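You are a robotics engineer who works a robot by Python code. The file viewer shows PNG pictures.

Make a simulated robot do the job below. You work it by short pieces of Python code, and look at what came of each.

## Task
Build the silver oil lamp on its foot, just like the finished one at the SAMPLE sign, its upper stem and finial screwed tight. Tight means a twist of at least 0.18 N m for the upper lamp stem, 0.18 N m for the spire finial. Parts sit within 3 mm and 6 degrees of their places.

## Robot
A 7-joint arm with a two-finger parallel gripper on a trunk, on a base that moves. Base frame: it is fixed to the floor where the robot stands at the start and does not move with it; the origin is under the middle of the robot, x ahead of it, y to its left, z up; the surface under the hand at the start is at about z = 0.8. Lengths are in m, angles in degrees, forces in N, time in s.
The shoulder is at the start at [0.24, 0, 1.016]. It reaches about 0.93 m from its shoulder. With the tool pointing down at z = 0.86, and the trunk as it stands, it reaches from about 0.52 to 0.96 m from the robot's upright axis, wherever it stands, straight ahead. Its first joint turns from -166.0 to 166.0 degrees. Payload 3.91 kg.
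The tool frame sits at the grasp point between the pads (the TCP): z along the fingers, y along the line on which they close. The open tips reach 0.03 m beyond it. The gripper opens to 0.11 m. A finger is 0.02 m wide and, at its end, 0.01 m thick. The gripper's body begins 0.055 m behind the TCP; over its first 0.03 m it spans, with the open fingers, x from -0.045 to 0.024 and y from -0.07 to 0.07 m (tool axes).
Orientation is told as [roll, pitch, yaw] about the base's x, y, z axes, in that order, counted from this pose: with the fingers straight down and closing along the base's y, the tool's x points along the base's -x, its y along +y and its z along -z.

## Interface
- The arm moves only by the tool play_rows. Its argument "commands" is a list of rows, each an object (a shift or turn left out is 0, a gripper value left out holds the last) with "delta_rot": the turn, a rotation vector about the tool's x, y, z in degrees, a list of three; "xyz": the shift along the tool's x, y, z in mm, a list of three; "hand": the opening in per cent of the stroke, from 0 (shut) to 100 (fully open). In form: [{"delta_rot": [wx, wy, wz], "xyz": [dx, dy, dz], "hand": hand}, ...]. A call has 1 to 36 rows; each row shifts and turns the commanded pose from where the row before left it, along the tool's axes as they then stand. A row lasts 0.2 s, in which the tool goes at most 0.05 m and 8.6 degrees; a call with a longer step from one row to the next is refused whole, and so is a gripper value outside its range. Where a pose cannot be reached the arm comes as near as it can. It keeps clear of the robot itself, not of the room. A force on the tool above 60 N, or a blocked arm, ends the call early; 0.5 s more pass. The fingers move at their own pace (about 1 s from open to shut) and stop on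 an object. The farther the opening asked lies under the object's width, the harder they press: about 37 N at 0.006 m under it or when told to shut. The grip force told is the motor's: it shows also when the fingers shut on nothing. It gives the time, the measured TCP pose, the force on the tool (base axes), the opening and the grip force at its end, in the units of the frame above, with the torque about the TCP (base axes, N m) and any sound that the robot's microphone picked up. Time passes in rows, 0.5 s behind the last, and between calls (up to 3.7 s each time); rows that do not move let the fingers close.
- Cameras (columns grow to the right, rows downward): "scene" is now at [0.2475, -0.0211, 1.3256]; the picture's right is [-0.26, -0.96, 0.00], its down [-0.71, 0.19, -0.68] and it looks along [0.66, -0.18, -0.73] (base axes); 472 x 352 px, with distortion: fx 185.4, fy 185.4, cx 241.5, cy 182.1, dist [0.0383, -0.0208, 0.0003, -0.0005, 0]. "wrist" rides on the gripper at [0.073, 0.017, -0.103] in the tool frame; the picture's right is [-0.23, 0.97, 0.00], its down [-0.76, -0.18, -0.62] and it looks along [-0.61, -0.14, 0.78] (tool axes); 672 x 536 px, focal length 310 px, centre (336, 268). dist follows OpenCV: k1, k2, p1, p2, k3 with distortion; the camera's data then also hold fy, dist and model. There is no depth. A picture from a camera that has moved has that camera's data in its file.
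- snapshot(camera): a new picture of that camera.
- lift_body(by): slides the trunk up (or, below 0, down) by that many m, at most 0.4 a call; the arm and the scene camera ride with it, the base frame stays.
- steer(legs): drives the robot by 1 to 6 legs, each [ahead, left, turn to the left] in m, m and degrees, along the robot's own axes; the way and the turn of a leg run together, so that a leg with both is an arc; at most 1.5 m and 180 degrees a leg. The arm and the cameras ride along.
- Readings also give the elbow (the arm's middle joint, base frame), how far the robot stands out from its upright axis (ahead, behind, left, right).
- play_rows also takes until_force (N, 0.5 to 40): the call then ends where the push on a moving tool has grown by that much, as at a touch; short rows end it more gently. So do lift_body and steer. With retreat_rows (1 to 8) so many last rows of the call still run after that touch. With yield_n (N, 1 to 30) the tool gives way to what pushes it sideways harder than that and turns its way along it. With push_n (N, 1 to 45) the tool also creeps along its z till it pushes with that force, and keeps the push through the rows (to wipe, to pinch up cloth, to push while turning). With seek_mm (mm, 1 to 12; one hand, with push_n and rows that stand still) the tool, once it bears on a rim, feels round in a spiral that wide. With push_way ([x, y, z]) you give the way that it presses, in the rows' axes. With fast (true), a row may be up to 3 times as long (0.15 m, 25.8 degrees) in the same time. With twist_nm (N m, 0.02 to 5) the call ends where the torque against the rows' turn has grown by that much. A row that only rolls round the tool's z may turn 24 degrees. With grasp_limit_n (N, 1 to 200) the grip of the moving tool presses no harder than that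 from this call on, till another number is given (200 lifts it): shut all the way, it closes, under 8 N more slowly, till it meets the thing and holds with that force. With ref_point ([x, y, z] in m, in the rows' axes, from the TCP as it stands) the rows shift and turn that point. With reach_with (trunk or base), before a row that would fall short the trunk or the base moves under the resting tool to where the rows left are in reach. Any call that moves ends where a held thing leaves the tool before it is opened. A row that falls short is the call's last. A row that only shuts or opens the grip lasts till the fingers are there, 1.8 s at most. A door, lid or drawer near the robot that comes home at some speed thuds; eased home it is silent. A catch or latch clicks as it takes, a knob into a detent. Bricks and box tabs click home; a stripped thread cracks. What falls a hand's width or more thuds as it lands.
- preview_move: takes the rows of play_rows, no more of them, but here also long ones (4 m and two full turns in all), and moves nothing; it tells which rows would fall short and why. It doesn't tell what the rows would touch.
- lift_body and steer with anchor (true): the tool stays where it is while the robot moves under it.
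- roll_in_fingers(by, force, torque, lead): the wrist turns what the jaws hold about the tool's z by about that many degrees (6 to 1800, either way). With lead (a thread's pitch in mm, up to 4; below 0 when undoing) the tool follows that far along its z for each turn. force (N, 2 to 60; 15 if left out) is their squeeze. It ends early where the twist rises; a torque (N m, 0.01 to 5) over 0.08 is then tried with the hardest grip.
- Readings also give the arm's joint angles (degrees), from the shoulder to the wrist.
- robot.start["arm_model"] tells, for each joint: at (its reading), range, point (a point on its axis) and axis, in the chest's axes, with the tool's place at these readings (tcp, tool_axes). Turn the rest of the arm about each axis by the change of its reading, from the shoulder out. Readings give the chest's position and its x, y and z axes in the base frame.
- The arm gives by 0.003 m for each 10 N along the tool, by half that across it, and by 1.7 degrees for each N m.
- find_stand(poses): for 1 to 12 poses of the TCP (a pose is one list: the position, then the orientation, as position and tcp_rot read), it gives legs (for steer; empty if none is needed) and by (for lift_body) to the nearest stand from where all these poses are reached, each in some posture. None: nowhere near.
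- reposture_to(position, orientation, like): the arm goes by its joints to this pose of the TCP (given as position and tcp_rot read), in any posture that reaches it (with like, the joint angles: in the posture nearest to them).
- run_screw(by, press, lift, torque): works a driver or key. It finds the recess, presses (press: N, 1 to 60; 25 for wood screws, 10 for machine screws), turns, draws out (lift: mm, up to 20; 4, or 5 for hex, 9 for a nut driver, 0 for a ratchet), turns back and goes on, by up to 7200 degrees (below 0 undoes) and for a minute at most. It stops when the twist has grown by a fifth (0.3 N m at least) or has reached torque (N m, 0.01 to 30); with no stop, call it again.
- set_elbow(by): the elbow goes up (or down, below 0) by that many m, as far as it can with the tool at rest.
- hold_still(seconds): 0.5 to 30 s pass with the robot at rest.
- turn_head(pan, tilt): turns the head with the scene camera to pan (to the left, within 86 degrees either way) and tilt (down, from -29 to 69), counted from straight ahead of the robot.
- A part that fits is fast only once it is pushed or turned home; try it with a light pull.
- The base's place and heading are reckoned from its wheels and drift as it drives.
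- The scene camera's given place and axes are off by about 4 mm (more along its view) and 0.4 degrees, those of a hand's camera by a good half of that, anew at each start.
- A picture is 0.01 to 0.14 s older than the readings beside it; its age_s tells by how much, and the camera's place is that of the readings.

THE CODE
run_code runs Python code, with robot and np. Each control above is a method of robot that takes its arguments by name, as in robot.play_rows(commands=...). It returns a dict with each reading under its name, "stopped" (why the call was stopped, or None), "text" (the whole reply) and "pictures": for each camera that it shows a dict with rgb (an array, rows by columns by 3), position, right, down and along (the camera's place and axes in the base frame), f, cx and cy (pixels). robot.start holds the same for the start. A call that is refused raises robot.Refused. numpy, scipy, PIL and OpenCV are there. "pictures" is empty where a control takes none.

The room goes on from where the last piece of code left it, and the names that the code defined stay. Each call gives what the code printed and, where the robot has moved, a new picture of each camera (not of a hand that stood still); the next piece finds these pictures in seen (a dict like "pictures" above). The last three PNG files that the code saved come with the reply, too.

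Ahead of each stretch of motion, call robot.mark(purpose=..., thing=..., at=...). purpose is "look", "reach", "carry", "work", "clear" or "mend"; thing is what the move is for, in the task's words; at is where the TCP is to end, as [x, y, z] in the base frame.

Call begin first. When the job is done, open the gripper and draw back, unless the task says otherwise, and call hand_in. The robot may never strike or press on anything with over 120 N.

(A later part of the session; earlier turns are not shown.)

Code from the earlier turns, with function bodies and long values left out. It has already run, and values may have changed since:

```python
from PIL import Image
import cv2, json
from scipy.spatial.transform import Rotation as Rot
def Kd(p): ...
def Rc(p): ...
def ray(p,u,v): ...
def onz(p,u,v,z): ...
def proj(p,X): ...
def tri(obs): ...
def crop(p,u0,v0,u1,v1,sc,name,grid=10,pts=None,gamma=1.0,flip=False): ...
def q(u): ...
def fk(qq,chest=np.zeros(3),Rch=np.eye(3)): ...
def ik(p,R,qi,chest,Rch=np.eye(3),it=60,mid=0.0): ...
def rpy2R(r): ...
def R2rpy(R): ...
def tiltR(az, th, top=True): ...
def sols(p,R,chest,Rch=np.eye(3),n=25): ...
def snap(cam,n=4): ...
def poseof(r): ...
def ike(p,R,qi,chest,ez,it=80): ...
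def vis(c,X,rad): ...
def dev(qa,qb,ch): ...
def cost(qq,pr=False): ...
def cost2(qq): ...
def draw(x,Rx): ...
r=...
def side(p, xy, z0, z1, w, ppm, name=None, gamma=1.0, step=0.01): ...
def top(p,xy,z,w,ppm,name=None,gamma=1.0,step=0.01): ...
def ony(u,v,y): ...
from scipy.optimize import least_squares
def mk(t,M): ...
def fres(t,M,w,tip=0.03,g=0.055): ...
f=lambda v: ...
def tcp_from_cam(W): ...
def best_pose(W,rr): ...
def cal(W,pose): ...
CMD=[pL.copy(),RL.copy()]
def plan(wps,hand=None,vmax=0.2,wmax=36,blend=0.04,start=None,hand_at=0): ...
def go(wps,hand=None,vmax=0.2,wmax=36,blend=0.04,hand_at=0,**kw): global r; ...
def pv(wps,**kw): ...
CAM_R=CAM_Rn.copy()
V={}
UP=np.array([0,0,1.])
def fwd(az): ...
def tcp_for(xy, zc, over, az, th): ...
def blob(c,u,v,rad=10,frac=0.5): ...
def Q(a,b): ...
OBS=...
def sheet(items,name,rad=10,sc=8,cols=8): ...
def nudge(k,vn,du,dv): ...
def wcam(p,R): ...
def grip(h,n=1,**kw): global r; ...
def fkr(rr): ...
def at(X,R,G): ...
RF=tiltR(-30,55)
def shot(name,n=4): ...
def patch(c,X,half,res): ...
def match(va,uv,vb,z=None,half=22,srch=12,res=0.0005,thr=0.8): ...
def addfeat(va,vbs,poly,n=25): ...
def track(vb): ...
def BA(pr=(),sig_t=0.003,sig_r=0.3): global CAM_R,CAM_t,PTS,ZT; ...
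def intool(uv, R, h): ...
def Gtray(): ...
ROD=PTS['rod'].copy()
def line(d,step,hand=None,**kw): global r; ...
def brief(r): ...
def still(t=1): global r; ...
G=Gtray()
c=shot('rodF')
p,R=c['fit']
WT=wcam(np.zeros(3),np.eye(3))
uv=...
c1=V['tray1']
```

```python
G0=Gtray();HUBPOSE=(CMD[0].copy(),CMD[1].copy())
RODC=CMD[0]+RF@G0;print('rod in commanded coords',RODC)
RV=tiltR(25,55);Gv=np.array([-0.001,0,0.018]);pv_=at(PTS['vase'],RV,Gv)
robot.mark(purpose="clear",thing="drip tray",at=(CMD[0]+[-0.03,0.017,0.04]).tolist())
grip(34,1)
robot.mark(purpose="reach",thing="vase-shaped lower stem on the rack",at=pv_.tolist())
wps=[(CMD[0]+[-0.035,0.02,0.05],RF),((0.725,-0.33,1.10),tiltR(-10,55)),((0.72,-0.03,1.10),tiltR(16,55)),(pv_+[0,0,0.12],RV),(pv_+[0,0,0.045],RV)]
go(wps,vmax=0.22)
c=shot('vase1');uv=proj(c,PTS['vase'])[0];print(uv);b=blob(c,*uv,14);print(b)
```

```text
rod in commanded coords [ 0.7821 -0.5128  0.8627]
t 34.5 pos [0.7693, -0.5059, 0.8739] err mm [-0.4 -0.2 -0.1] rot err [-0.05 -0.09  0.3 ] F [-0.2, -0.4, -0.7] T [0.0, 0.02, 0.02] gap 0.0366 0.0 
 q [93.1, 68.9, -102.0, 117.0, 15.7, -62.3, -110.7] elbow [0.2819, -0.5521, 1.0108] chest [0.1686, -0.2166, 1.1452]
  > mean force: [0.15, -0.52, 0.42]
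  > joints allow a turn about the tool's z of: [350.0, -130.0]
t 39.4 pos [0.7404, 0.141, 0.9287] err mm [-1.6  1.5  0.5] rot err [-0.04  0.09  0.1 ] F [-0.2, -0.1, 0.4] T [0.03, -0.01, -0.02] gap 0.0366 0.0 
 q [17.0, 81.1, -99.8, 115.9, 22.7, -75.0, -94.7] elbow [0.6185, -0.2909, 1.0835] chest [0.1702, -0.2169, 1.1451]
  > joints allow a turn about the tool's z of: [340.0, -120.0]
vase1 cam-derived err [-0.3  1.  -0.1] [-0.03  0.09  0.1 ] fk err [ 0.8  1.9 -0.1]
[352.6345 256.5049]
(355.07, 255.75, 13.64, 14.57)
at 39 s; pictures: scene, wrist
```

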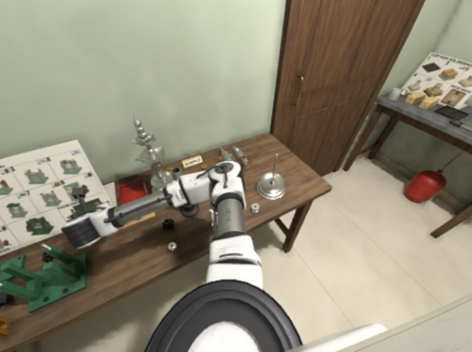

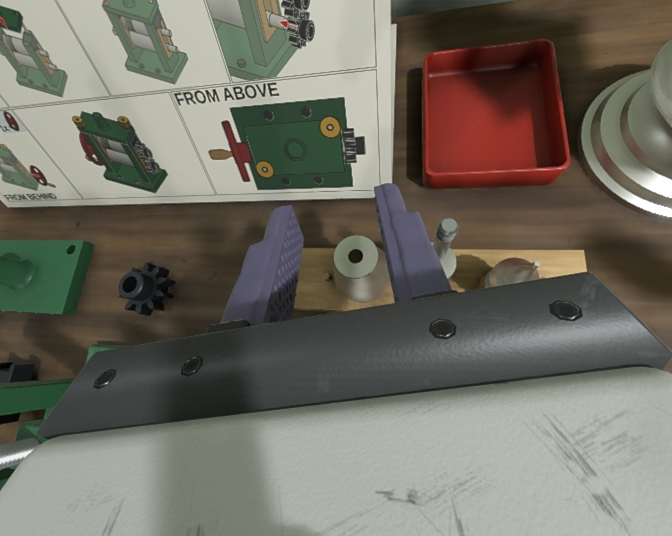

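```python
OBS['vase']['vase1']=b[:2];OBS['rc4']['vase1']=(584,250);OBS['fin']['vase1']=(537.5,263.5);OBS['fin'].pop('w0')
OBS['stud']={'vase1':(449.5,224.5),'w2':(153.5,226.5)}
sheet([(k,vn,uv) for k in ['rc4','fin','stud'] for vn,uv in OBS[k].items()],'b.png')
BA(['vase','vase1','stud','stem','fin','rc4'])
d=PTS['vase']-(c['fit'][0]+c['fit'][1]@Gv);print(d)
go([(CMD[0]+[d[0],d[1],-0.015],RV),(CMD[0]+d,RV)],vmax=0.08,blend=0.01)
c=shot('vase2');b=blob(c,336,228,18);print(b,intool(b[:2],RV,c['position'][2]-PTS['vase'][2]))
crop(c,240,130,500,330,5,'a.png')
```

```text
cam t [ 0.0697  0.0164 -0.1021] +- [0.0007 0.0006 0.0009] rot [ 0.05 -0.1   0.23] table 0.7992 rms px 0.15 max 0.9 g1
vase1 fit-cmd [-0.8  1.8 -0.3] [-0.03 -0.06  0.  ]
vase [0.7552 0.1452 0.8716] [0.9 0.7 1.1] {'w0': [-0.1, 0.0], 'w2': [-0.1, 0.1], 'tray1': [-0.1, -0.1], 'vase1': [0.1, -0.1]}
rc4 [0.8131 0.005  0.813 ] [1.2 0.7 1.6] {'w0': [0.2, -0.4], 'w1': [0.2, -0.3], 'vase1': [0.2, -0.1]}
fin [0.7716 0.0532 0.8778] [1.  0.6 1.1] {'w1': [0.3, 0.4], 'tray1': [0.2, 0.2], 'vase1': [-0.2, -0.0]}
stem [0.7651 0.1006 0.8618] [1.  0.7 1.2] {'tray1': [-0.1, -0.1], 'w0': [-0.4, 0.1], 'w2': [0.1, 0.1]}
stud [0.7653 0.1007 0.9171] [0.9 0.7 1. ] {'vase1': [-0.1, 0.2], 'w2': [0.3, -0.2]}
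[ 0.0011 -0.0021 -0.0452]
t 40.7 pos [0.7422, 0.138, 0.8835] err mm [-0.9  0.6  0.5] rot err [-0.04  0.09  0.2 ] F [0.4, -0.6, 0.4] T [0.01, -0.02, 0.02] gap 0.0366 0.0 
 q [17.3, 77.6, -104.2, 113.8, 17.2, -72.5, -93.0] elbow [0.613, -0.2896, 1.0582] chest [0.1702, -0.217, 1.1451]
  > joints allow a turn about the tool's z of: [330.0, -130.0]
vase2 cam-derived err [0.  0.8 0.6] [-0.08  0.02  0.08] fk err [0.  1.1 0.6]
(333.55, 226.81, 17.13, 19.04) [-0.0012 -0.0016  0.0188]
at 41 s; pictures: scene, wrist, b.png, a.png
```

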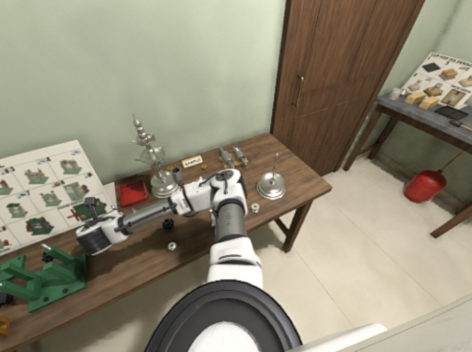

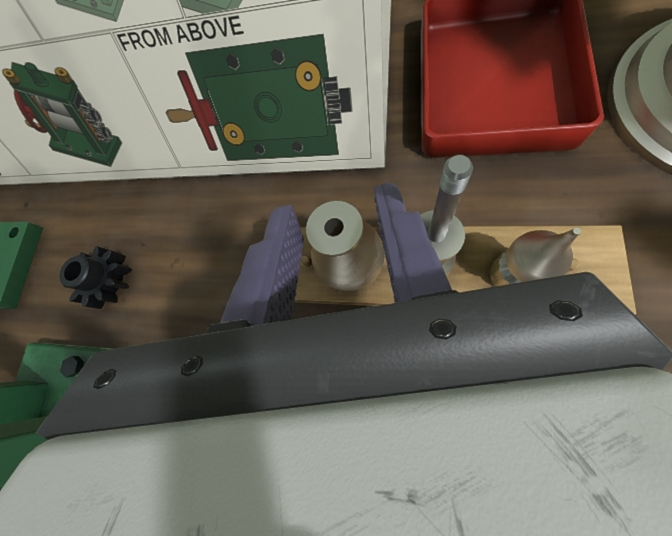

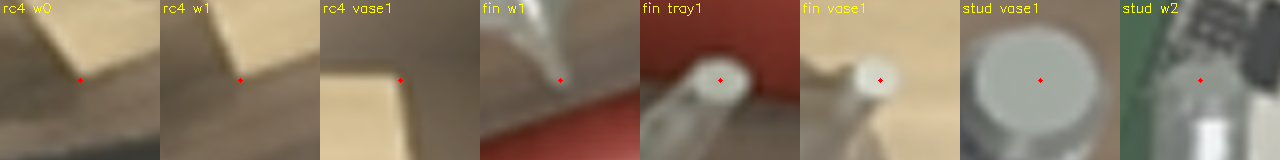

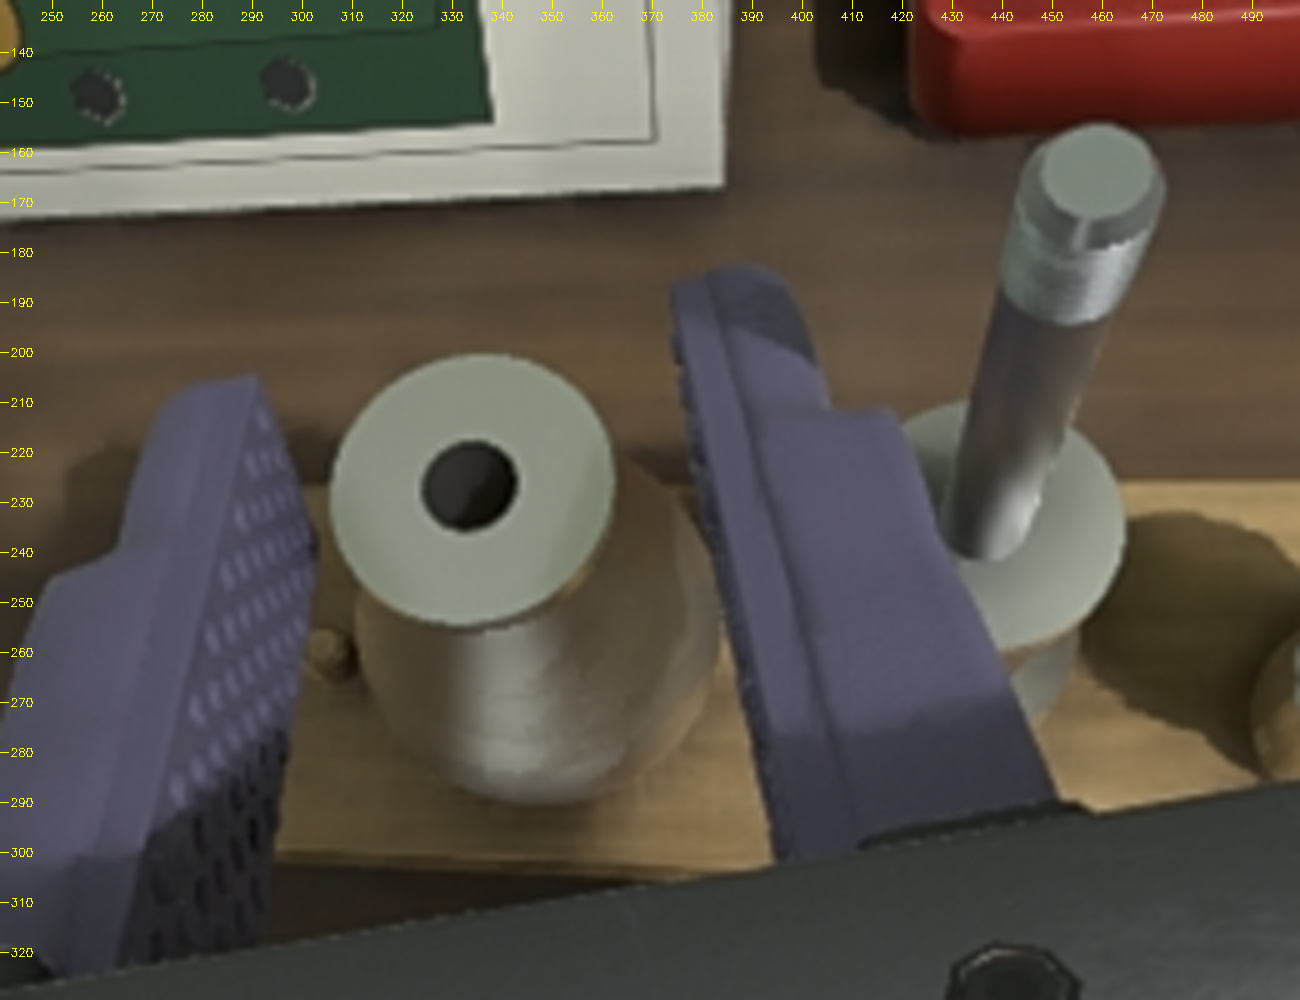

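```python
OBS['vase']['vase2']=b[:2];OBS['stud']['vase2']=(458.7,163.6);OBS['fin']['vase2']=(577.5,231);OBS['rc4']['vase2']=(622,225.5);nudge('rc4','vase1',-1,-6);nudge('fin','vase1',-4,-2);nudge('stud','vase1',-4,0)
def ytool(uv): return intool(uv,RV,0.128)[1]-intool((336.7,227.75),RV,0.128)[1]
dy=ytool(b[:2]);print(dy)
line(RV@[0,dy,0],0.002)
c=shot('vase3');b=blob(c,336,228,18);print(b,ytool(b[:2]))
if abs(ytool(b[:2]))<0.0005:
    grip(0,2,grasp_limit_n=15)
    c=shot('vase4');print(blob(c,336,228,18))
    Image.fromarray(np.hstack([crop(V['vase3'],280,170,400,310,6,None),crop(c,280,170,400,310,6,None)])).save('a.png')
```

```text
-0.0013667287506305063
t 41.0 pos [0.7422, 0.1386, 0.8831] err mm [-0.4 -0.1  0.1] rot err [-0.04  0.09  0.2 ] F [0.9, 0.4, -0.9] T [0.01, 0.0, 0.03] gap 0.0366 0.1 
 q [17.1, 77.5, -104.2, 113.7, 17.2, -72.6, -92.9] elbow [0.6121, -0.2895, 1.0597] chest [0.1702, -0.217, 1.1451]
  > joints allow a turn about the tool's z of: [330.0, -130.0]
vase3 cam-derived err [-1.1  0.4 -0.3] [-0.1   0.1   0.16] fk err [-0.2  1.  -0.2]
(336.3, 225.43, 17.02, 19.1) -2.8618288435399428e-05
t 42.4 pos [0.7423, 0.1386, 0.8831] err mm [-0.3 -0.1  0.1] rot err [-0.09  0.07  0.12] F [-0.1, 0.6, 0.3] T [-0.03, -0.01, -0.01] gap 0.0251 13.6 
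 q [17.1, 77.5, -104.2, 113.7, 17.2, -72.6, -92.9] elbow [0.6161, -0.2868, 1.0605] chest [0.1702, -0.217, 1.1451]
  > mean force: [-0.15, 0.1, -0.12]
  > joints allow a turn about the tool's z of: [330.0, -130.0]
vase4 cam-derived err [-1.1  0.5 -0.3] [-0.11  0.09  0.15] fk err [-0.2  1.  -0.2]
(336.53, 225.64, 17.07, 19.18)
at 42 s; pictures: scene, wrist, a.png
```

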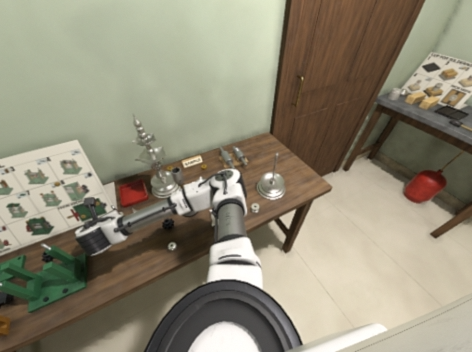

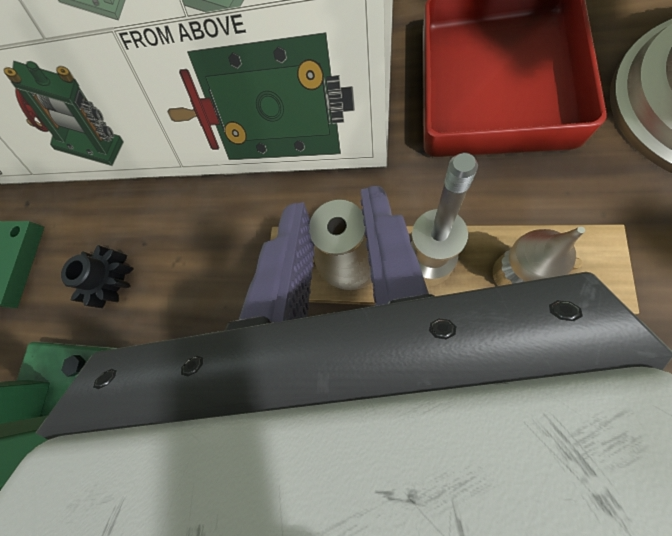

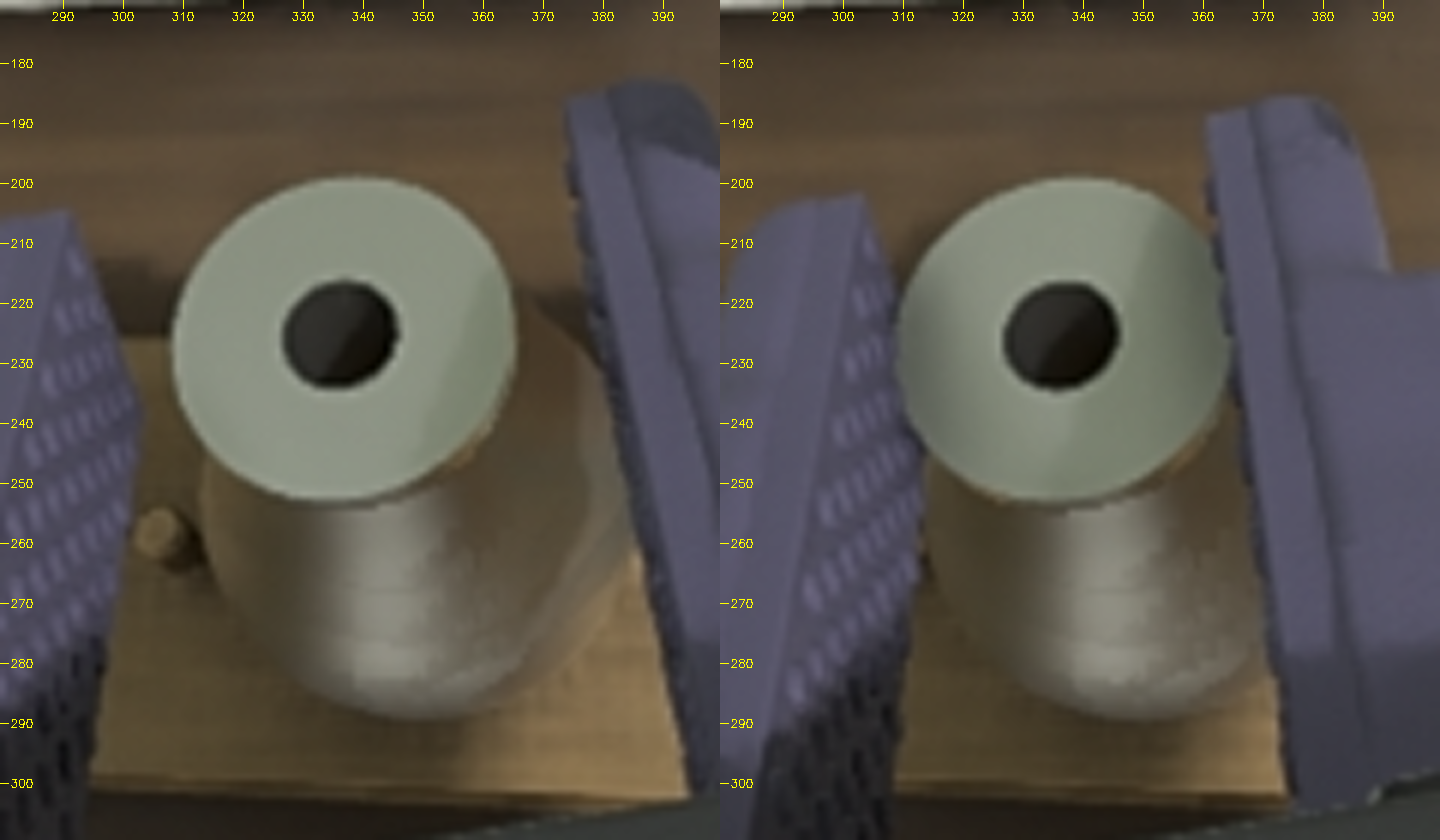

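```python
OBS['vase']['vase3']=b[:2];OBS['stud']['vase3']=(464.0,161.3);OBS['fin']['vase3']=(581,229.7)
OBS['stud'].pop('vase3');OBS['fin'].pop('vase3')
BA(['vase','vase2','vase3','stud','stem','fin','rod'])
G0=Gtray();RODC=HUBPOSE[0]+RF@G0;print(G0,RODC,V['tray2']['position'][2]-PTS['tray'][2])
hv=V['vase3']['position'][2]-PTS['vase'][2];Gv=intool((336.53,225.64),RV,hv);print(hv,Gv)
ROD=np.array([RODC[0],RODC[1],PTS['rod'][2]])
robot.mark(purpose="carry",thing="vase-shaped lower stem onto the rod",at=at([*ROD[:2],0.924],RF,Gv).tolist())
p0=CMD[0].copy()
go([(p0+[0,0,0.03],RV)],vmax=0.05,blend=0.005)
if not r['stopped'] and np.linalg.norm(r['wrist_force'])<5:
    pe=at(ROD+(0.061+0.008)*UP,RF,Gv)
    go([(p0+[0,0,0.13],RV),((0.735,0.0,1.13),tiltR(16,55)),((0.745,-0.3,1.135),tiltR(-12,55)),(pe+[0,0,0.025],RF),(pe,RF)],vmax=0.2,blend=0.03)
    c=shot('vase5');print(blob(c,336,228,18));track('vase5');BA(['rod','vase5'])
    p,R=c['fit'];print('hole-rod',1000*(p+R@Gv-PTS['rod']))
    Image.fromarray(np.hstack([crop(V['vase4'],280,170,400,310,6,None),crop(c,280,170,400,310,6,None)])).save('a.png')
```

```text
cam t [ 0.0696  0.0165 -0.1021] +- [0.0007 0.0006 0.0009] rot [ 0.05 -0.09  0.23] table 0.7991 rms px 0.15 max 0.9 g1
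vase2 fit-cmd [-0.4  0.2  0.1] [ 0.   -0.09  0.06]
vase3 fit-cmd [-0.6  0.2 -0.1] [0. 0. 0.]
vase [0.7553 0.1452 0.8716] [0.8 0.7 1.1] {'w0': [-0.1, 0.0], 'w2': [-0.1, 0.2], 'tray1': [-0.0, -0.1], 'vase1': [0.1, -0.1], 'vase2': [-0.1, 0.0], 'vase3': [-0.0, 0.0]}
fin [0.7717 0.0532 0.8778] [0.9 0.6 1.1] {'w1': [0.4, 0.4], 'tray1': [0.1, 0.1], 'vase1': [0.1, -0.0], 'vase2': [-0.1, 0.0]}
rod [ 0.7818 -0.5129  1.0104] [0.9 0.8 1.1] {'rodA': [-0.2, 0.0], 'w0': [-0.1, 0.0], 'rodB': [0.1, -0.1], 'rodE': [-0.0, 0.0]}
stem [0.7651 0.1006 0.8618] [1.  0.6 1.2] {'tray1': [-0.1, -0.1], 'w0': [-0.3, 0.1], 'w2': [0.1, 0.1]}
stud [0.7655 0.1009 0.917 ] [0.8 0.6 1. ] {'vase1': [-0.3, 0.0], 'w2': [0.3, -0.2], 'vase2': [0.1, 0.1]}
[-0.0019 -0.0002  0.0186] [ 0.782  -0.5126  0.8618] 0.1278227362263118
0.12695118210223122 [-0.0009 -0.0001  0.0186]
t 43.8 pos [0.7418, 0.1388, 0.9128] err mm [-0.8  0.1 -0.2] rot err [-0.08  0.18  0.2 ] F [0.0, 0.2, -1.4] T [0.0, 0.06, 0.0] gap 0.0251 12.9 
 q [17.3, 79.9, -101.2, 115.4, 21.0, -74.2, -94.4] elbow [0.6169, -0.2896, 1.0756] chest [0.1703, -0.2169, 1.1451]
  > joints allow a turn about the tool's z of: [330.0, -130.0]
t 48.7 pos [0.7678, -0.5026, 1.0915] err mm [-1.4  2.7  0.7] rot err [0.1  0.06 0.18] F [-0.7, 0.0, -0.6] T [-0.02, 0.0, 0.01] gap 0.0251 13.2 
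 q [88.6, 82.8, -75.7, 121.9, 43.6, -78.1, -119.5] elbow [0.3109, -0.5759, 1.1093] chest [0.1693, -0.2181, 1.1463]
  > joints allow a turn about the tool's z of: [360.0, -70.0]
vase5 cam-derived err [-0.5  3.6 -0. ] [0.02 0.1  0.01] fk err [-1.6  2.1  0.5]
(336.45, 225.55, 17.2, 18.99)
tracked 16
cam t [ 0.0698  0.0166 -0.102 ] +- [0.0007 0.0006 0.0009] rot [ 0.06 -0.12  0.23] table 0.799 rms px 0.14 max 0.9 g1
vase5 fit-cmd [-1.2  2.5  0.6] [ 0.08 -0.01 -0.  ]
rod [ 0.782  -0.5131  1.0104] [0.8 0.8 1.1] {'rodA': [-0.2, 0.0], 'w0': [-0.1, 0.0], 'rodB': [0.2, -0.1], 'rodE': [-0.0, 0.0]}
hole-rod [-1.2518  3.0176 69.6328]
at 49 s; pictures: scene, wrist, a.png
```

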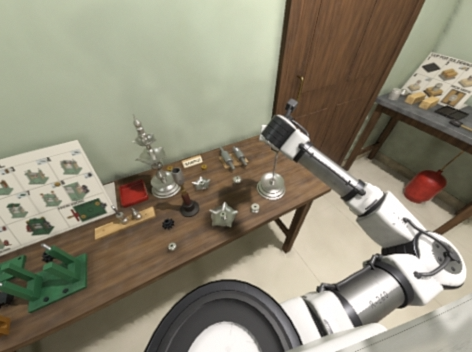

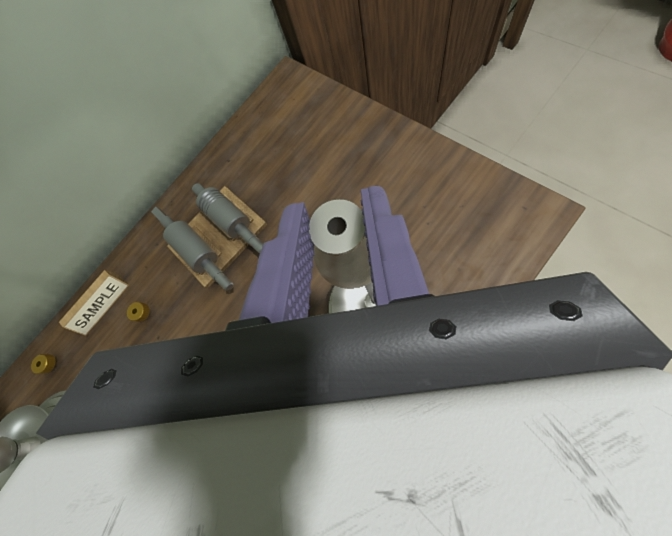

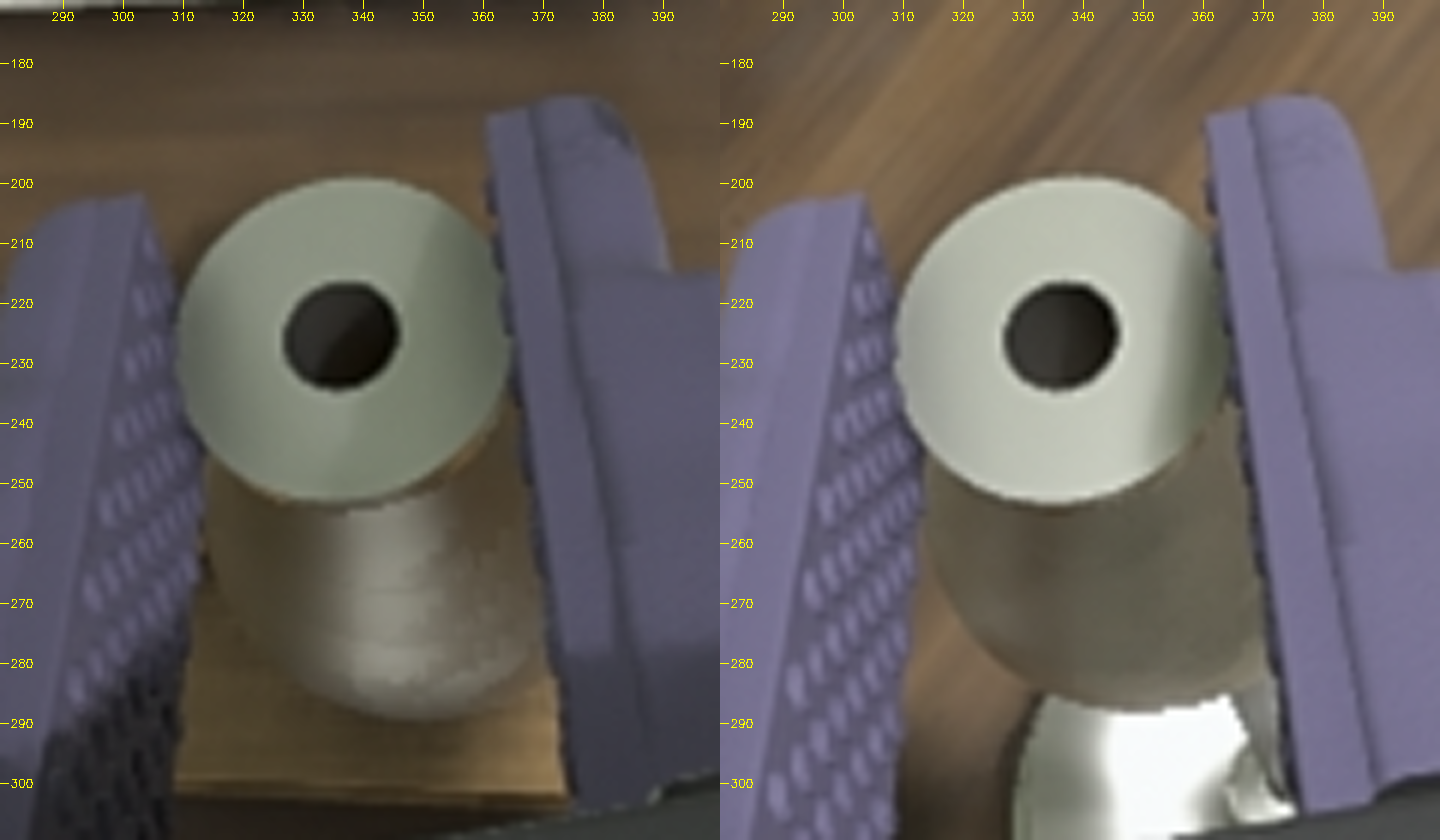

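```python
def ring(R,G,dz,rad,off=(0,0),n=90):
    a=np.linspace(0,2*np.pi,n,endpoint=False);f=R[:,2]*[1,1,0];f/=np.linalg.norm(f);y=R[:,1]
    return proj(wcam(np.zeros(3),R),R@G+dz*UP+np.outer(rad*np.cos(a)+off[0],f)+np.outer(rad*np.sin(a)+off[1],y))
pts=ring(RF,Gv,-0.046,0.021)
Image.fromarray(np.vstack([crop(V[v],300,250,390,300,10,None,pts=pts,gamma=0.7) for v in ('vase4','vase5')])).save('a.png')
def edge(c,cen,r0,r1,angs):
    g=c['rgb'].astype(np.float32);o=[]
    for a in angs:
        rr=np.arange(r0,r1,0.1);aa=np.radians(a+np.linspace(-3,3,7))[:,None]
        pr=cv2.remap(g,(cen[0]+rr*np.cos(aa)).astype(np.float32),(cen[1]+rr*np.sin(aa)).astype(np.float32),cv2.INTER_CUBIC).mean(0)
        d=np.linalg.norm(pr[10:]-pr[:-10],axis=1);o.append(round(rr[d.argmax()+5],1))
    return np.array(o)
angs=np.arange(60,190,10);print(angs)
for v in ('vase3','vase4','vase5'): print(edge(V[v],(348,254),31,39,angs))
```

```text
[ 60  70  80  90 100 110 120 130 140 150 160 170 180]
[32.1 32.6 35.6 35.4 34.8 34.8 34.6 33.8 34.  33.  34.6 35.1 35.2]
[32.3 32.8 35.7 35.4 35.  34.8 34.7 33.5 34.6 34.5 37.  35.6 34.8]
[34.7 34.9 34.3 34.4 34.1 34.  33.7 34.1 34.2 34.1 34.4 37.4 37.4]
at 49 s; pictures: a.png
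```

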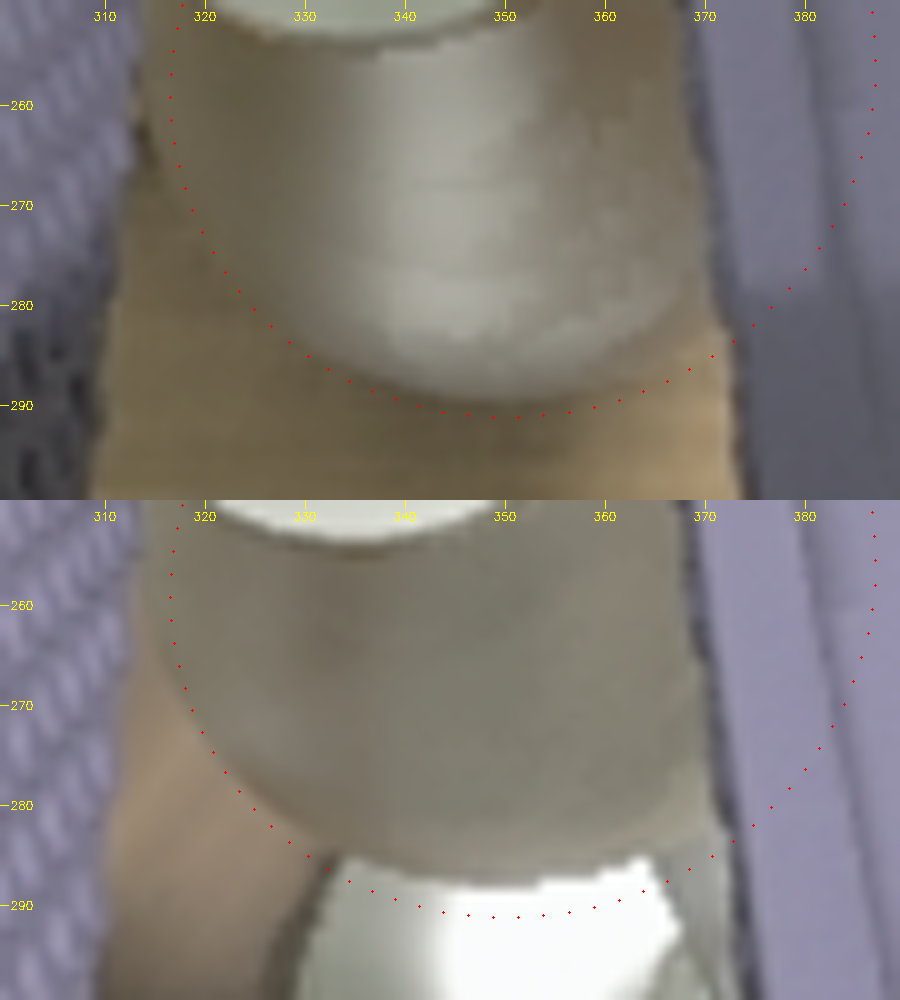

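```python
def locate(vn,extra={}):
    # pose of one view from known points only
    c=V[vn];ob=[(PTS[k],o[vn]) for k,o in OBS.items() if vn in o and k in PTS];X=np.array([a for a,b in ob]);UV=np.array([b for a,b in ob]);p0,R0_=c['pose']
    def pose(x): return p0+x[:3]*.0008,Rot.from_rotvec(x[3:]*.12,degrees=True).as_matrix()@R0_
    o=least_squares(lambda x:np.r_[(proj(wcam(*pose(x)),X)-UV).ravel()/.3,x],np.zeros(6),loss='soft_l1',f_scale=2,diff_step=None)
    c['fit']=pose(o.x);c.update(wcam(*c['fit']));print(vn,'n',len(X),'rms',(np.sqrt((o.fun[:-6]**2).mean())*.3).round(2),'fit-cmd',(1000*(c['fit'][0]-c['cmd'][0])).round(1),(o.x[3:]*.12).round(2));return c['fit']
def off(vn,G,target=None):
    c=shot(vn);track(vn);p,R=locate(vn);d=p+R@G-(PTS['rod'] if target is None else target);print('hole-rod mm',(1000*d).round(2));return d
line([0.0008,-0.002,-0.004],0.003)
d=off('vase6',Gv)
```

```text
t 49.3 pos [0.7688, -0.5059, 1.086] err mm [-1.2  1.4 -0.8] rot err [0.1  0.17 0.1 ] F [-0.1, 0.0, -1.3] T [0.01, 0.03, 0.03] gap 0.0251 12.5 
 q [88.8, 82.4, -76.1, 121.6, 43.2, -77.5, -119.8] elbow [0.3093, -0.5754, 1.1082] chest [0.1693, -0.2181, 1.1463]
  > joints allow a turn about the tool's z of: [360.0, -70.0]
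vase6 cam-derived err [-1.3  1.7  0.2] [0.16 0.19 0.07] fk err [-1.5  1.3  0.6]
tracked 15
vase6 n 15 rms 0.03 fit-cmd [-1.2  1.7  0.1] [ 0.09 -0.01  0.01]
hole-rod mm [-0.45  0.24 65.11]
at 49 s; pictures: scene, wrist
```

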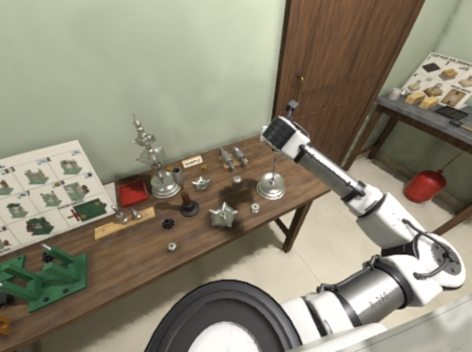

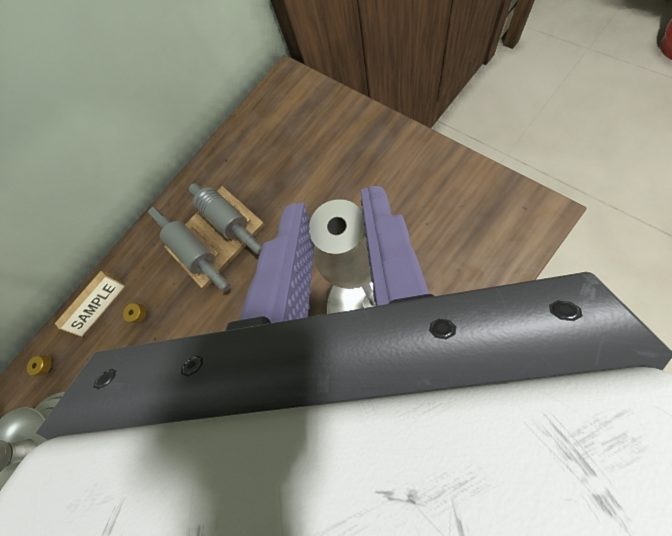

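```python
line([0,0,-0.022],0.002,until_force=4)
d=off('vase7',Gv);print(blob(V['vase7'],336,228,18))
```

```text
t 51.8 pos [0.7685, -0.5062, 1.0675] err mm [-1.5  1.1  2.7] rot err [0.1  0.17 0.2 ] F [-0.1, 0.7, -1.4] T [0.01, 0.03, 0.01] gap 0.025 13.5 
 q [89.4, 80.6, -78.5, 122.0, 40.6, -76.3, -119.4] elbow [0.3098, -0.5752, 1.0933] chest [0.1693, -0.2181, 1.1463]
  > joints allow a turn about the tool's z of: [360.0, -70.0]
vase7 cam-derived err [-0.2  1.8  0.9] [0.16 0.25 0.09] fk err [-1.5  0.8  1.4]
tracked 15
vase7 n 15 rms 0.04 fit-cmd [-1.2  1.1  1.2] [0.07 0.05 0.02]
hole-rod mm [-0.45 -0.41 44.21]
(336.44, 225.53, 16.99, 18.92)
at 52 s; pictures: scene, wrist
```

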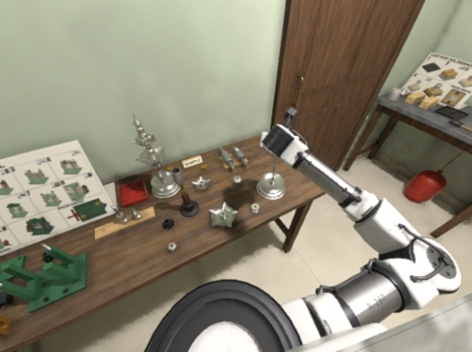

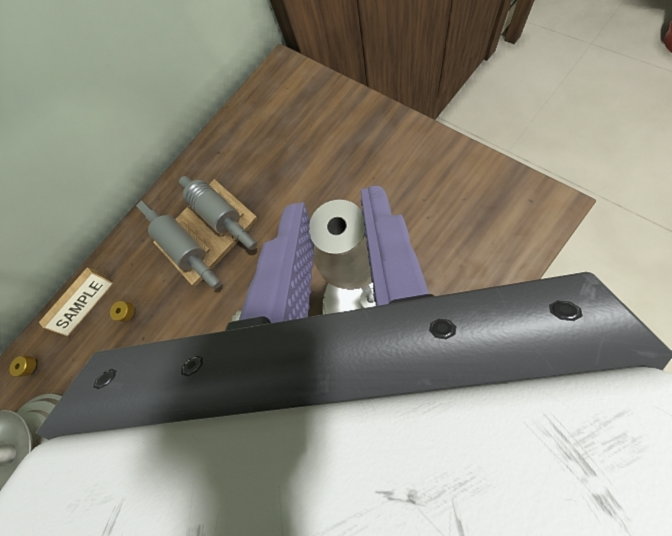

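```python
def slide(d,ztop,f=5):
    h=PTS['rod'][2]+d[2]-ztop-0.006;cor=np.array([-d[0],-d[1],0])*0.8
    if h>0.012: go([(CMD[0]+cor-0.01*UP,CMD[1]),(CMD[0]+cor-h*UP,CMD[1])],vmax=0.06,blend=0.005)
    if np.linalg.norm(r['wrist_force'])<6 and not r['stopped']: line([0,0,-0.014],0.0015,until_force=f)
slide(d,0.9235)
d=off('vase8',Gv);print('top z',PTS['rod'][2]+d[2])
```

```text
t 54.6 pos [0.7694, -0.5058, 0.9408] err mm [-1.   1.2  1.1] rot err [0.15 0.14 0.28] F [-1.0, 1.4, -1.0] T [0.04, 0.02, 0.04] gap 0.025 13.0 
 q [92.4, 70.5, -93.0, 120.5, 24.1, -68.4, -116.4] elbow [0.2911, -0.556, 1.0242] chest [0.1692, -0.218, 1.1463]
  > joints allow a turn about the tool's z of: [350.0, -110.0]
went mm 4.880911458248871
t 56.6 pos [0.7689, -0.5064, 0.9348] err mm [-1.5  0.6  0. ] rot err [0.1  0.06 0.18] F [0.1, 0.0, 0.5] T [-0.04, -0.08, 0.0] gap 0.025 13.2 
 q [92.5, 70.0, -93.6, 120.3, 23.3, -68.0, -116.2] elbow [0.2883, -0.5552, 1.023] chest [0.1692, -0.2181, 1.1462]
  > joints allow a turn about the tool's z of: [350.0, -110.0]
  > stopped in row 7: the force on the tool changed by as much as was asked; the commanded pose now lies on the row's line, as far along as the tool got
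vase8 cam-derived err [-1.9  2.4  0.5] [0.   0.15 0.13] fk err [-1.2  1.1  0.6]
tracked 13
vase8 n 13 rms 0.04 fit-cmd [-0.5  0.7  0.1] [0.02 0.01 0.02]
hole-rod mm [  0.58  -0.45 -86.82]
top z 0.923555302767866
at 57 s; pictures: scene, wrist
```

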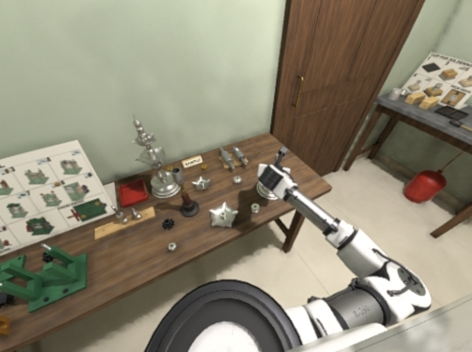

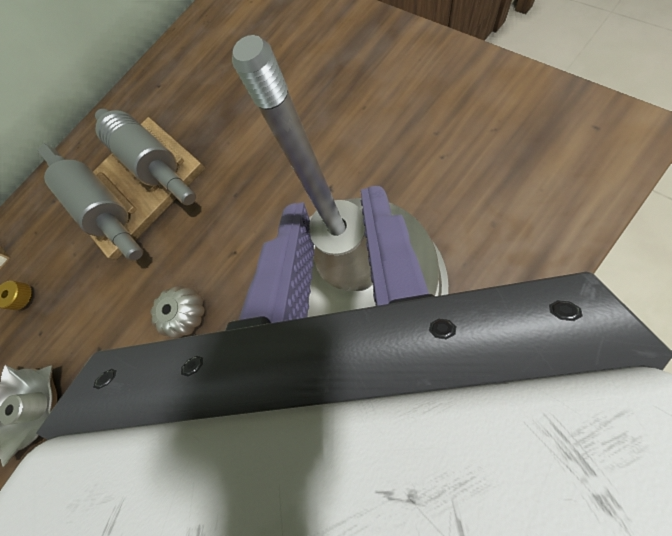

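```python
c=V['vase8'];OBS['rod']['vase8']=(248.7,47.8);OBS['ball']['vase8']=blob(c,166,309.5,8)[:2];OBS['sstar']['vase8']=blob(c,9.5,410,7)[:2]
sheet([('rod','vase8',OBS['rod']['vase8'])],'b.png',rad=25,cols=1)
BA(['rod','ball','sstar','vase8'])
pb=tcp_for(PTS['ball'],0.8028,0.005,-30,55);Gb=RF.T@(PTS['ball']-pb);print(pb,Gb)
robot.mark(purpose="clear",thing="vase-shaped lower stem",at=(CMD[0]-0.05*fwd(-30)+0.01*UP).tolist())
grip(40,1)
robot.mark(purpose="reach",thing="ribbed ball",at=pb.tolist())
p0=CMD[0].copy()
go([(p0-0.055*fwd(-30)+0.008*UP,RF),(p0-0.05*fwd(-30)+0.09*fwd(60),RF),(pb+0.045*UP,RF)],hand=56,hand_at=1,vmax=0.15,blend=0.02)
c=shot('ball1');track('ball1');uv=proj(c,PTS['ball'])[0];b=blob(c,*uv,14);print(uv,b)
```

```text
cam t [ 0.07    0.0166 -0.1018] +- [0.0007 0.0006 0.0009] rot [ 0.07 -0.17  0.23] table 0.7989 rms px 0.13 max 0.9 g1
vase8 fit-cmd [-0.5  0.6  0.3] [0.04 0.03 0.  ]
rod [ 0.7822 -0.5133  1.0103] [0.8 0.7 1. ] {'rodA': [-0.2, 0.0], 'w0': [-0.1, -0.0], 'rodB': [0.2, -0.1], 'rodE': [-0.0, 0.0], 'vase8': [0.0, -0.0]}
sstar [ 0.8894 -0.2088  0.8207] [1.  1.1 1.4] {'rodA': [-0.0, -0.1], 'rodB': [-0.0, 0.0], 'vase8': [0.0, 0.1]}
ball [ 0.865  -0.3743  0.8284] [1.3 1.2 1.9] {'rodE': [0.1, 0.0], 'rodF': [0.0, 0.1], 'vase8': [-0.1, -0.1]}
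[ 0.853  -0.3674  0.8282] [0.0081 0.     0.0112]
t 57.3 pos [0.7689, -0.5064, 0.9348] err mm [-1.5  0.6  0. ] rot err [0.1  0.06 0.18] F [0.6, 0.5, 0.0] T [0.02, -0.01, -0.03] gap 0.0443 0.1 
 q [92.5, 70.0, -93.6, 120.3, 23.3, -68.0, -116.2] elbow [0.2883, -0.5552, 1.023] chest [0.1692, -0.2181, 1.1463]
  > mean force: [-0.11, -0.03, -0.06]
  > joints allow a turn about the tool's z of: [350.0, -110.0]
t 59.7 pos [0.8529, -0.3681, 0.8748] err mm [-0.1 -0.7  1.6] rot err [ 0.05  0.09 -0.  ] F [0.2, 0.5, 0.4] T [-0.02, -0.01, -0.02] gap 0.0611 0.0 
 q [68.5, 63.0, -95.5, 110.4, 10.2, -78.0, -104.3] elbow [0.4178, -0.502, 0.9771] chest [0.1692, -0.2181, 1.1466]
  > joints allow a turn about the tool's z of: [330.0, -130.0]
ball1 cam-derived err [ 0.3 -0.2  0.7] [-0.02  0.1  -0.02] fk err [-0.9 -1.   1. ]
tracked 0
[347.9483 252.0296] (346.13, 253.34, 14.23, 15.1)
at 60 s; pictures: scene, wrist, b.png
```

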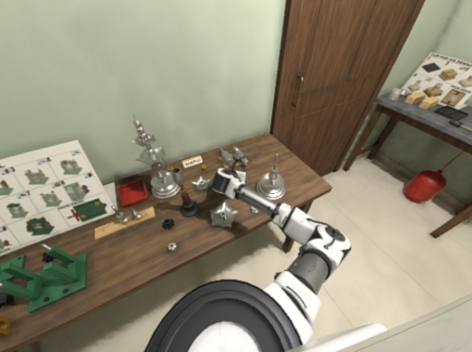

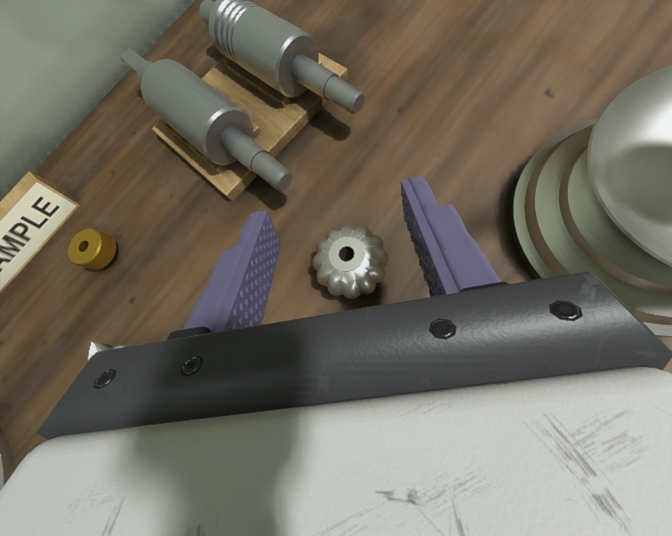

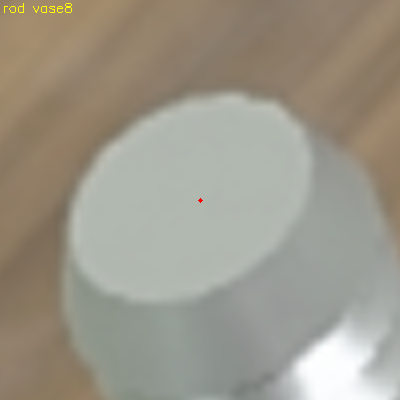

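```python
nudge('rod','vase8',-8,-1);OBS['ball']['ball1']=b[:2];OBS['n1']['ball1']=blob(c,83.5,245,7)[:2]
BA(['rod','ball','ball1','n1'])
pb=tcp_for(PTS['ball'],0.8028,0.005,-30,55);d=pb-c['fit'][0];print(d)
go([(CMD[0]+[d[0],d[1],-0.015],RF),(CMD[0]+d,RF)],vmax=0.08,blend=0.01)
c=shot('ball2');uv=proj(c,PTS['ball'])[0];b=blob(c,*uv,18);print(uv,b,intool(b[:2],RF,c['position'][2]-PTS['ball'][2]))
crop(c,240,130,440,300,5,'a.png')
```

```text
cam t [ 0.07    0.0167 -0.1017] +- [0.0007 0.0006 0.0009] rot [ 0.08 -0.18  0.23] table 0.7988 rms px 0.13 max 0.9 g1
ball1 fit-cmd [ 0.2 -0.7  0.7] [-0.01 -0.   -0.01]
rod [ 0.7822 -0.5132  1.0104] [0.8 0.7 1. ] {'rodA': [-0.2, 0.0], 'w0': [-0.1, -0.0], 'rodB': [0.1, -0.1], 'rodE': [-0.0, 0.0], 'vase8': [0.0, -0.0]}
n1 [ 1.0001 -0.2337  0.8176] [2.3 1.4 2.5] {'rodA': [0.0, -0.0], 'rodB': [-0.0, 0.1], 'ball1': [0.0, -0.0]}
ball [ 0.8657 -0.3736  0.8273] [0.8 0.7 1.3] {'rodE': [0.0, -0.0], 'rodF': [0.1, 0.1], 'vase8': [-0.2, -0.1], 'ball1': [0.0, -0.0]}
[ 0.0004  0.0014 -0.0457]
t 61.1 pos [0.8523, -0.3653, 0.8287] err mm [-1.2  0.7  1.2] rot err [0.1  0.06 0.18] F [-0.1, -0.3, -0.3] T [-0.02, -0.04, 0.01] gap 0.0611 0.0 
 q [68.7, 60.0, -99.4, 106.8, 5.5, -74.2, -102.0] elbow [0.4144, -0.4924, 0.9624] chest [0.1692, -0.2181, 1.1466]
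  > joints allow a turn about the tool's z of: [330.0, -130.0]
ball2 cam-derived err [-0.6  0.1  1.6] [-0.01  0.01  0.11] fk err [-0.6 -0.9  1.5]
[332.7406 215.962 ] (333.98, 217.88, 18.52, 20.71) [0.0072 0.0008 0.012 ]
at 61 s; pictures: scene, wrist, a.png
```

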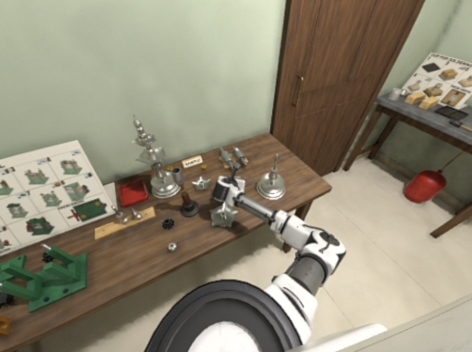

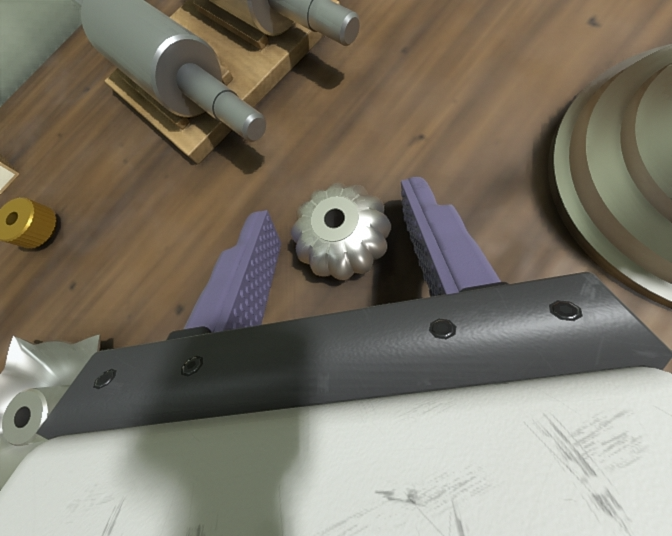

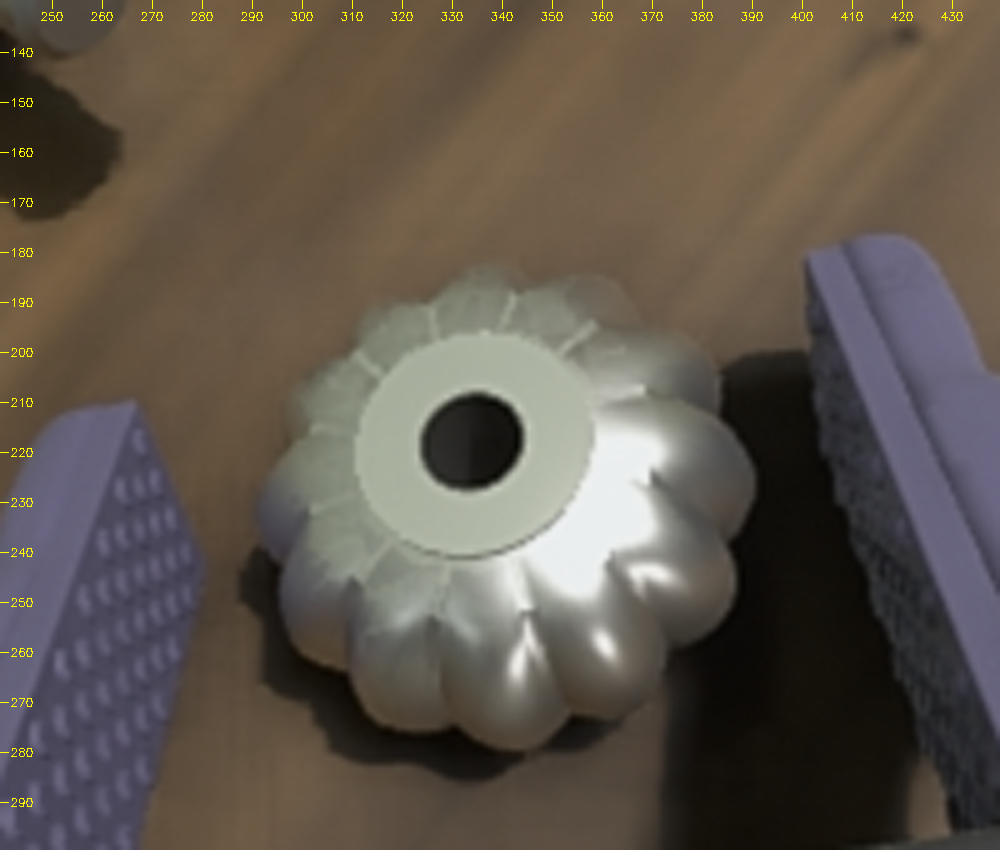

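```python
OBS['ball']['ball2']=b[:2];OBS['n1']['ball2']=blob(c,12,218,9)[:2];OBS['sstar']['ball2']=blob(c,22.5,417,15)[:2]
BA(['ball','ball2','sstar'])
hb=c['position'][2]-PTS['ball'][2]
def h_from(b,R):
    # drop below the camera from the apparent size of the bore (same bore as the tray's)
    def k(b): o,d=ray(wcam(np.zeros(3),R),*b[:2]);al=(R@CAM_R)[:,2];return np.sqrt(b[2]*b[3])/(abs(d[2])/(d@al))**1.5
    o,d=ray(wcam(np.zeros(3),RF),336.6,226.7);al=(RF@CAM_R)[:,2]
    return 0.1274*np.sqrt(17.15*19.15)/(abs(d[2])/(d@al))**1.5/k(b)
print(hb,h_from(b,RF))
grip(0,2,grasp_limit_n=18)
c=shot('ball3');b=blob(c,*b[:2],18);Gb=intool(b[:2],RF,hb);print(b,Gb)
Image.fromarray(np.hstack([crop(V[v],280,170,400,300,6,None) for v in ('ball2','ball3')])).save('a.png')
```

```text
cam t [ 0.0701  0.0167 -0.1016] +- [0.0007 0.0006 0.0009] rot [ 0.09 -0.21  0.21] table 0.7988 rms px 0.13 max 0.9 g1
ball2 fit-cmd [0.2 0.1 0.9] [-0.02  0.    0.  ]
sstar [ 0.8889 -0.2088  0.8211] [0.9 1.  1.3] {'rodA': [0.0, -0.1], 'rodB': [-0.0, 0.1], 'vase8': [-0.0, 0.1], 'ball2': [0.0, -0.1]}
ball [ 0.8654 -0.3736  0.8275] [0.7 0.7 1.1] {'rodE': [0.0, 0.0], 'rodF': [0.1, 0.1], 'vase8': [-0.1, -0.1], 'ball1': [0.0, 0.0], 'ball2': [-0.0, -0.1]}
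0.1166039721228549 0.11613348122680436
t 62.7 pos [0.8524, -0.3651, 0.8285] err mm [-1.1  0.9  1. ] rot err [0.1  0.06 0.18] F [-0.8, -1.3, 0.6] T [0.0, 0.03, 0.01] gap 0.0448 18.6 
 q [68.6, 60.0, -99.4, 106.8, 5.5, -74.3, -102.0] elbow [0.4128, -0.4924, 0.9592] chest [0.1692, -0.2181, 1.1466]
  > mean force: [0.21, -0.06, -0.1]
  > joints allow a turn about the tool's z of: [330.0, -130.0]
ball3 cam-derived err [-0.4  0.3  1.4] [-0.02  0.03  0.08] fk err [-0.6 -0.1  1.4]
(331.96, 218.55, 18.66, 20.77) [ 0.0072 -0.      0.0119]
at 63 s; pictures: scene, wrist, a.png
```

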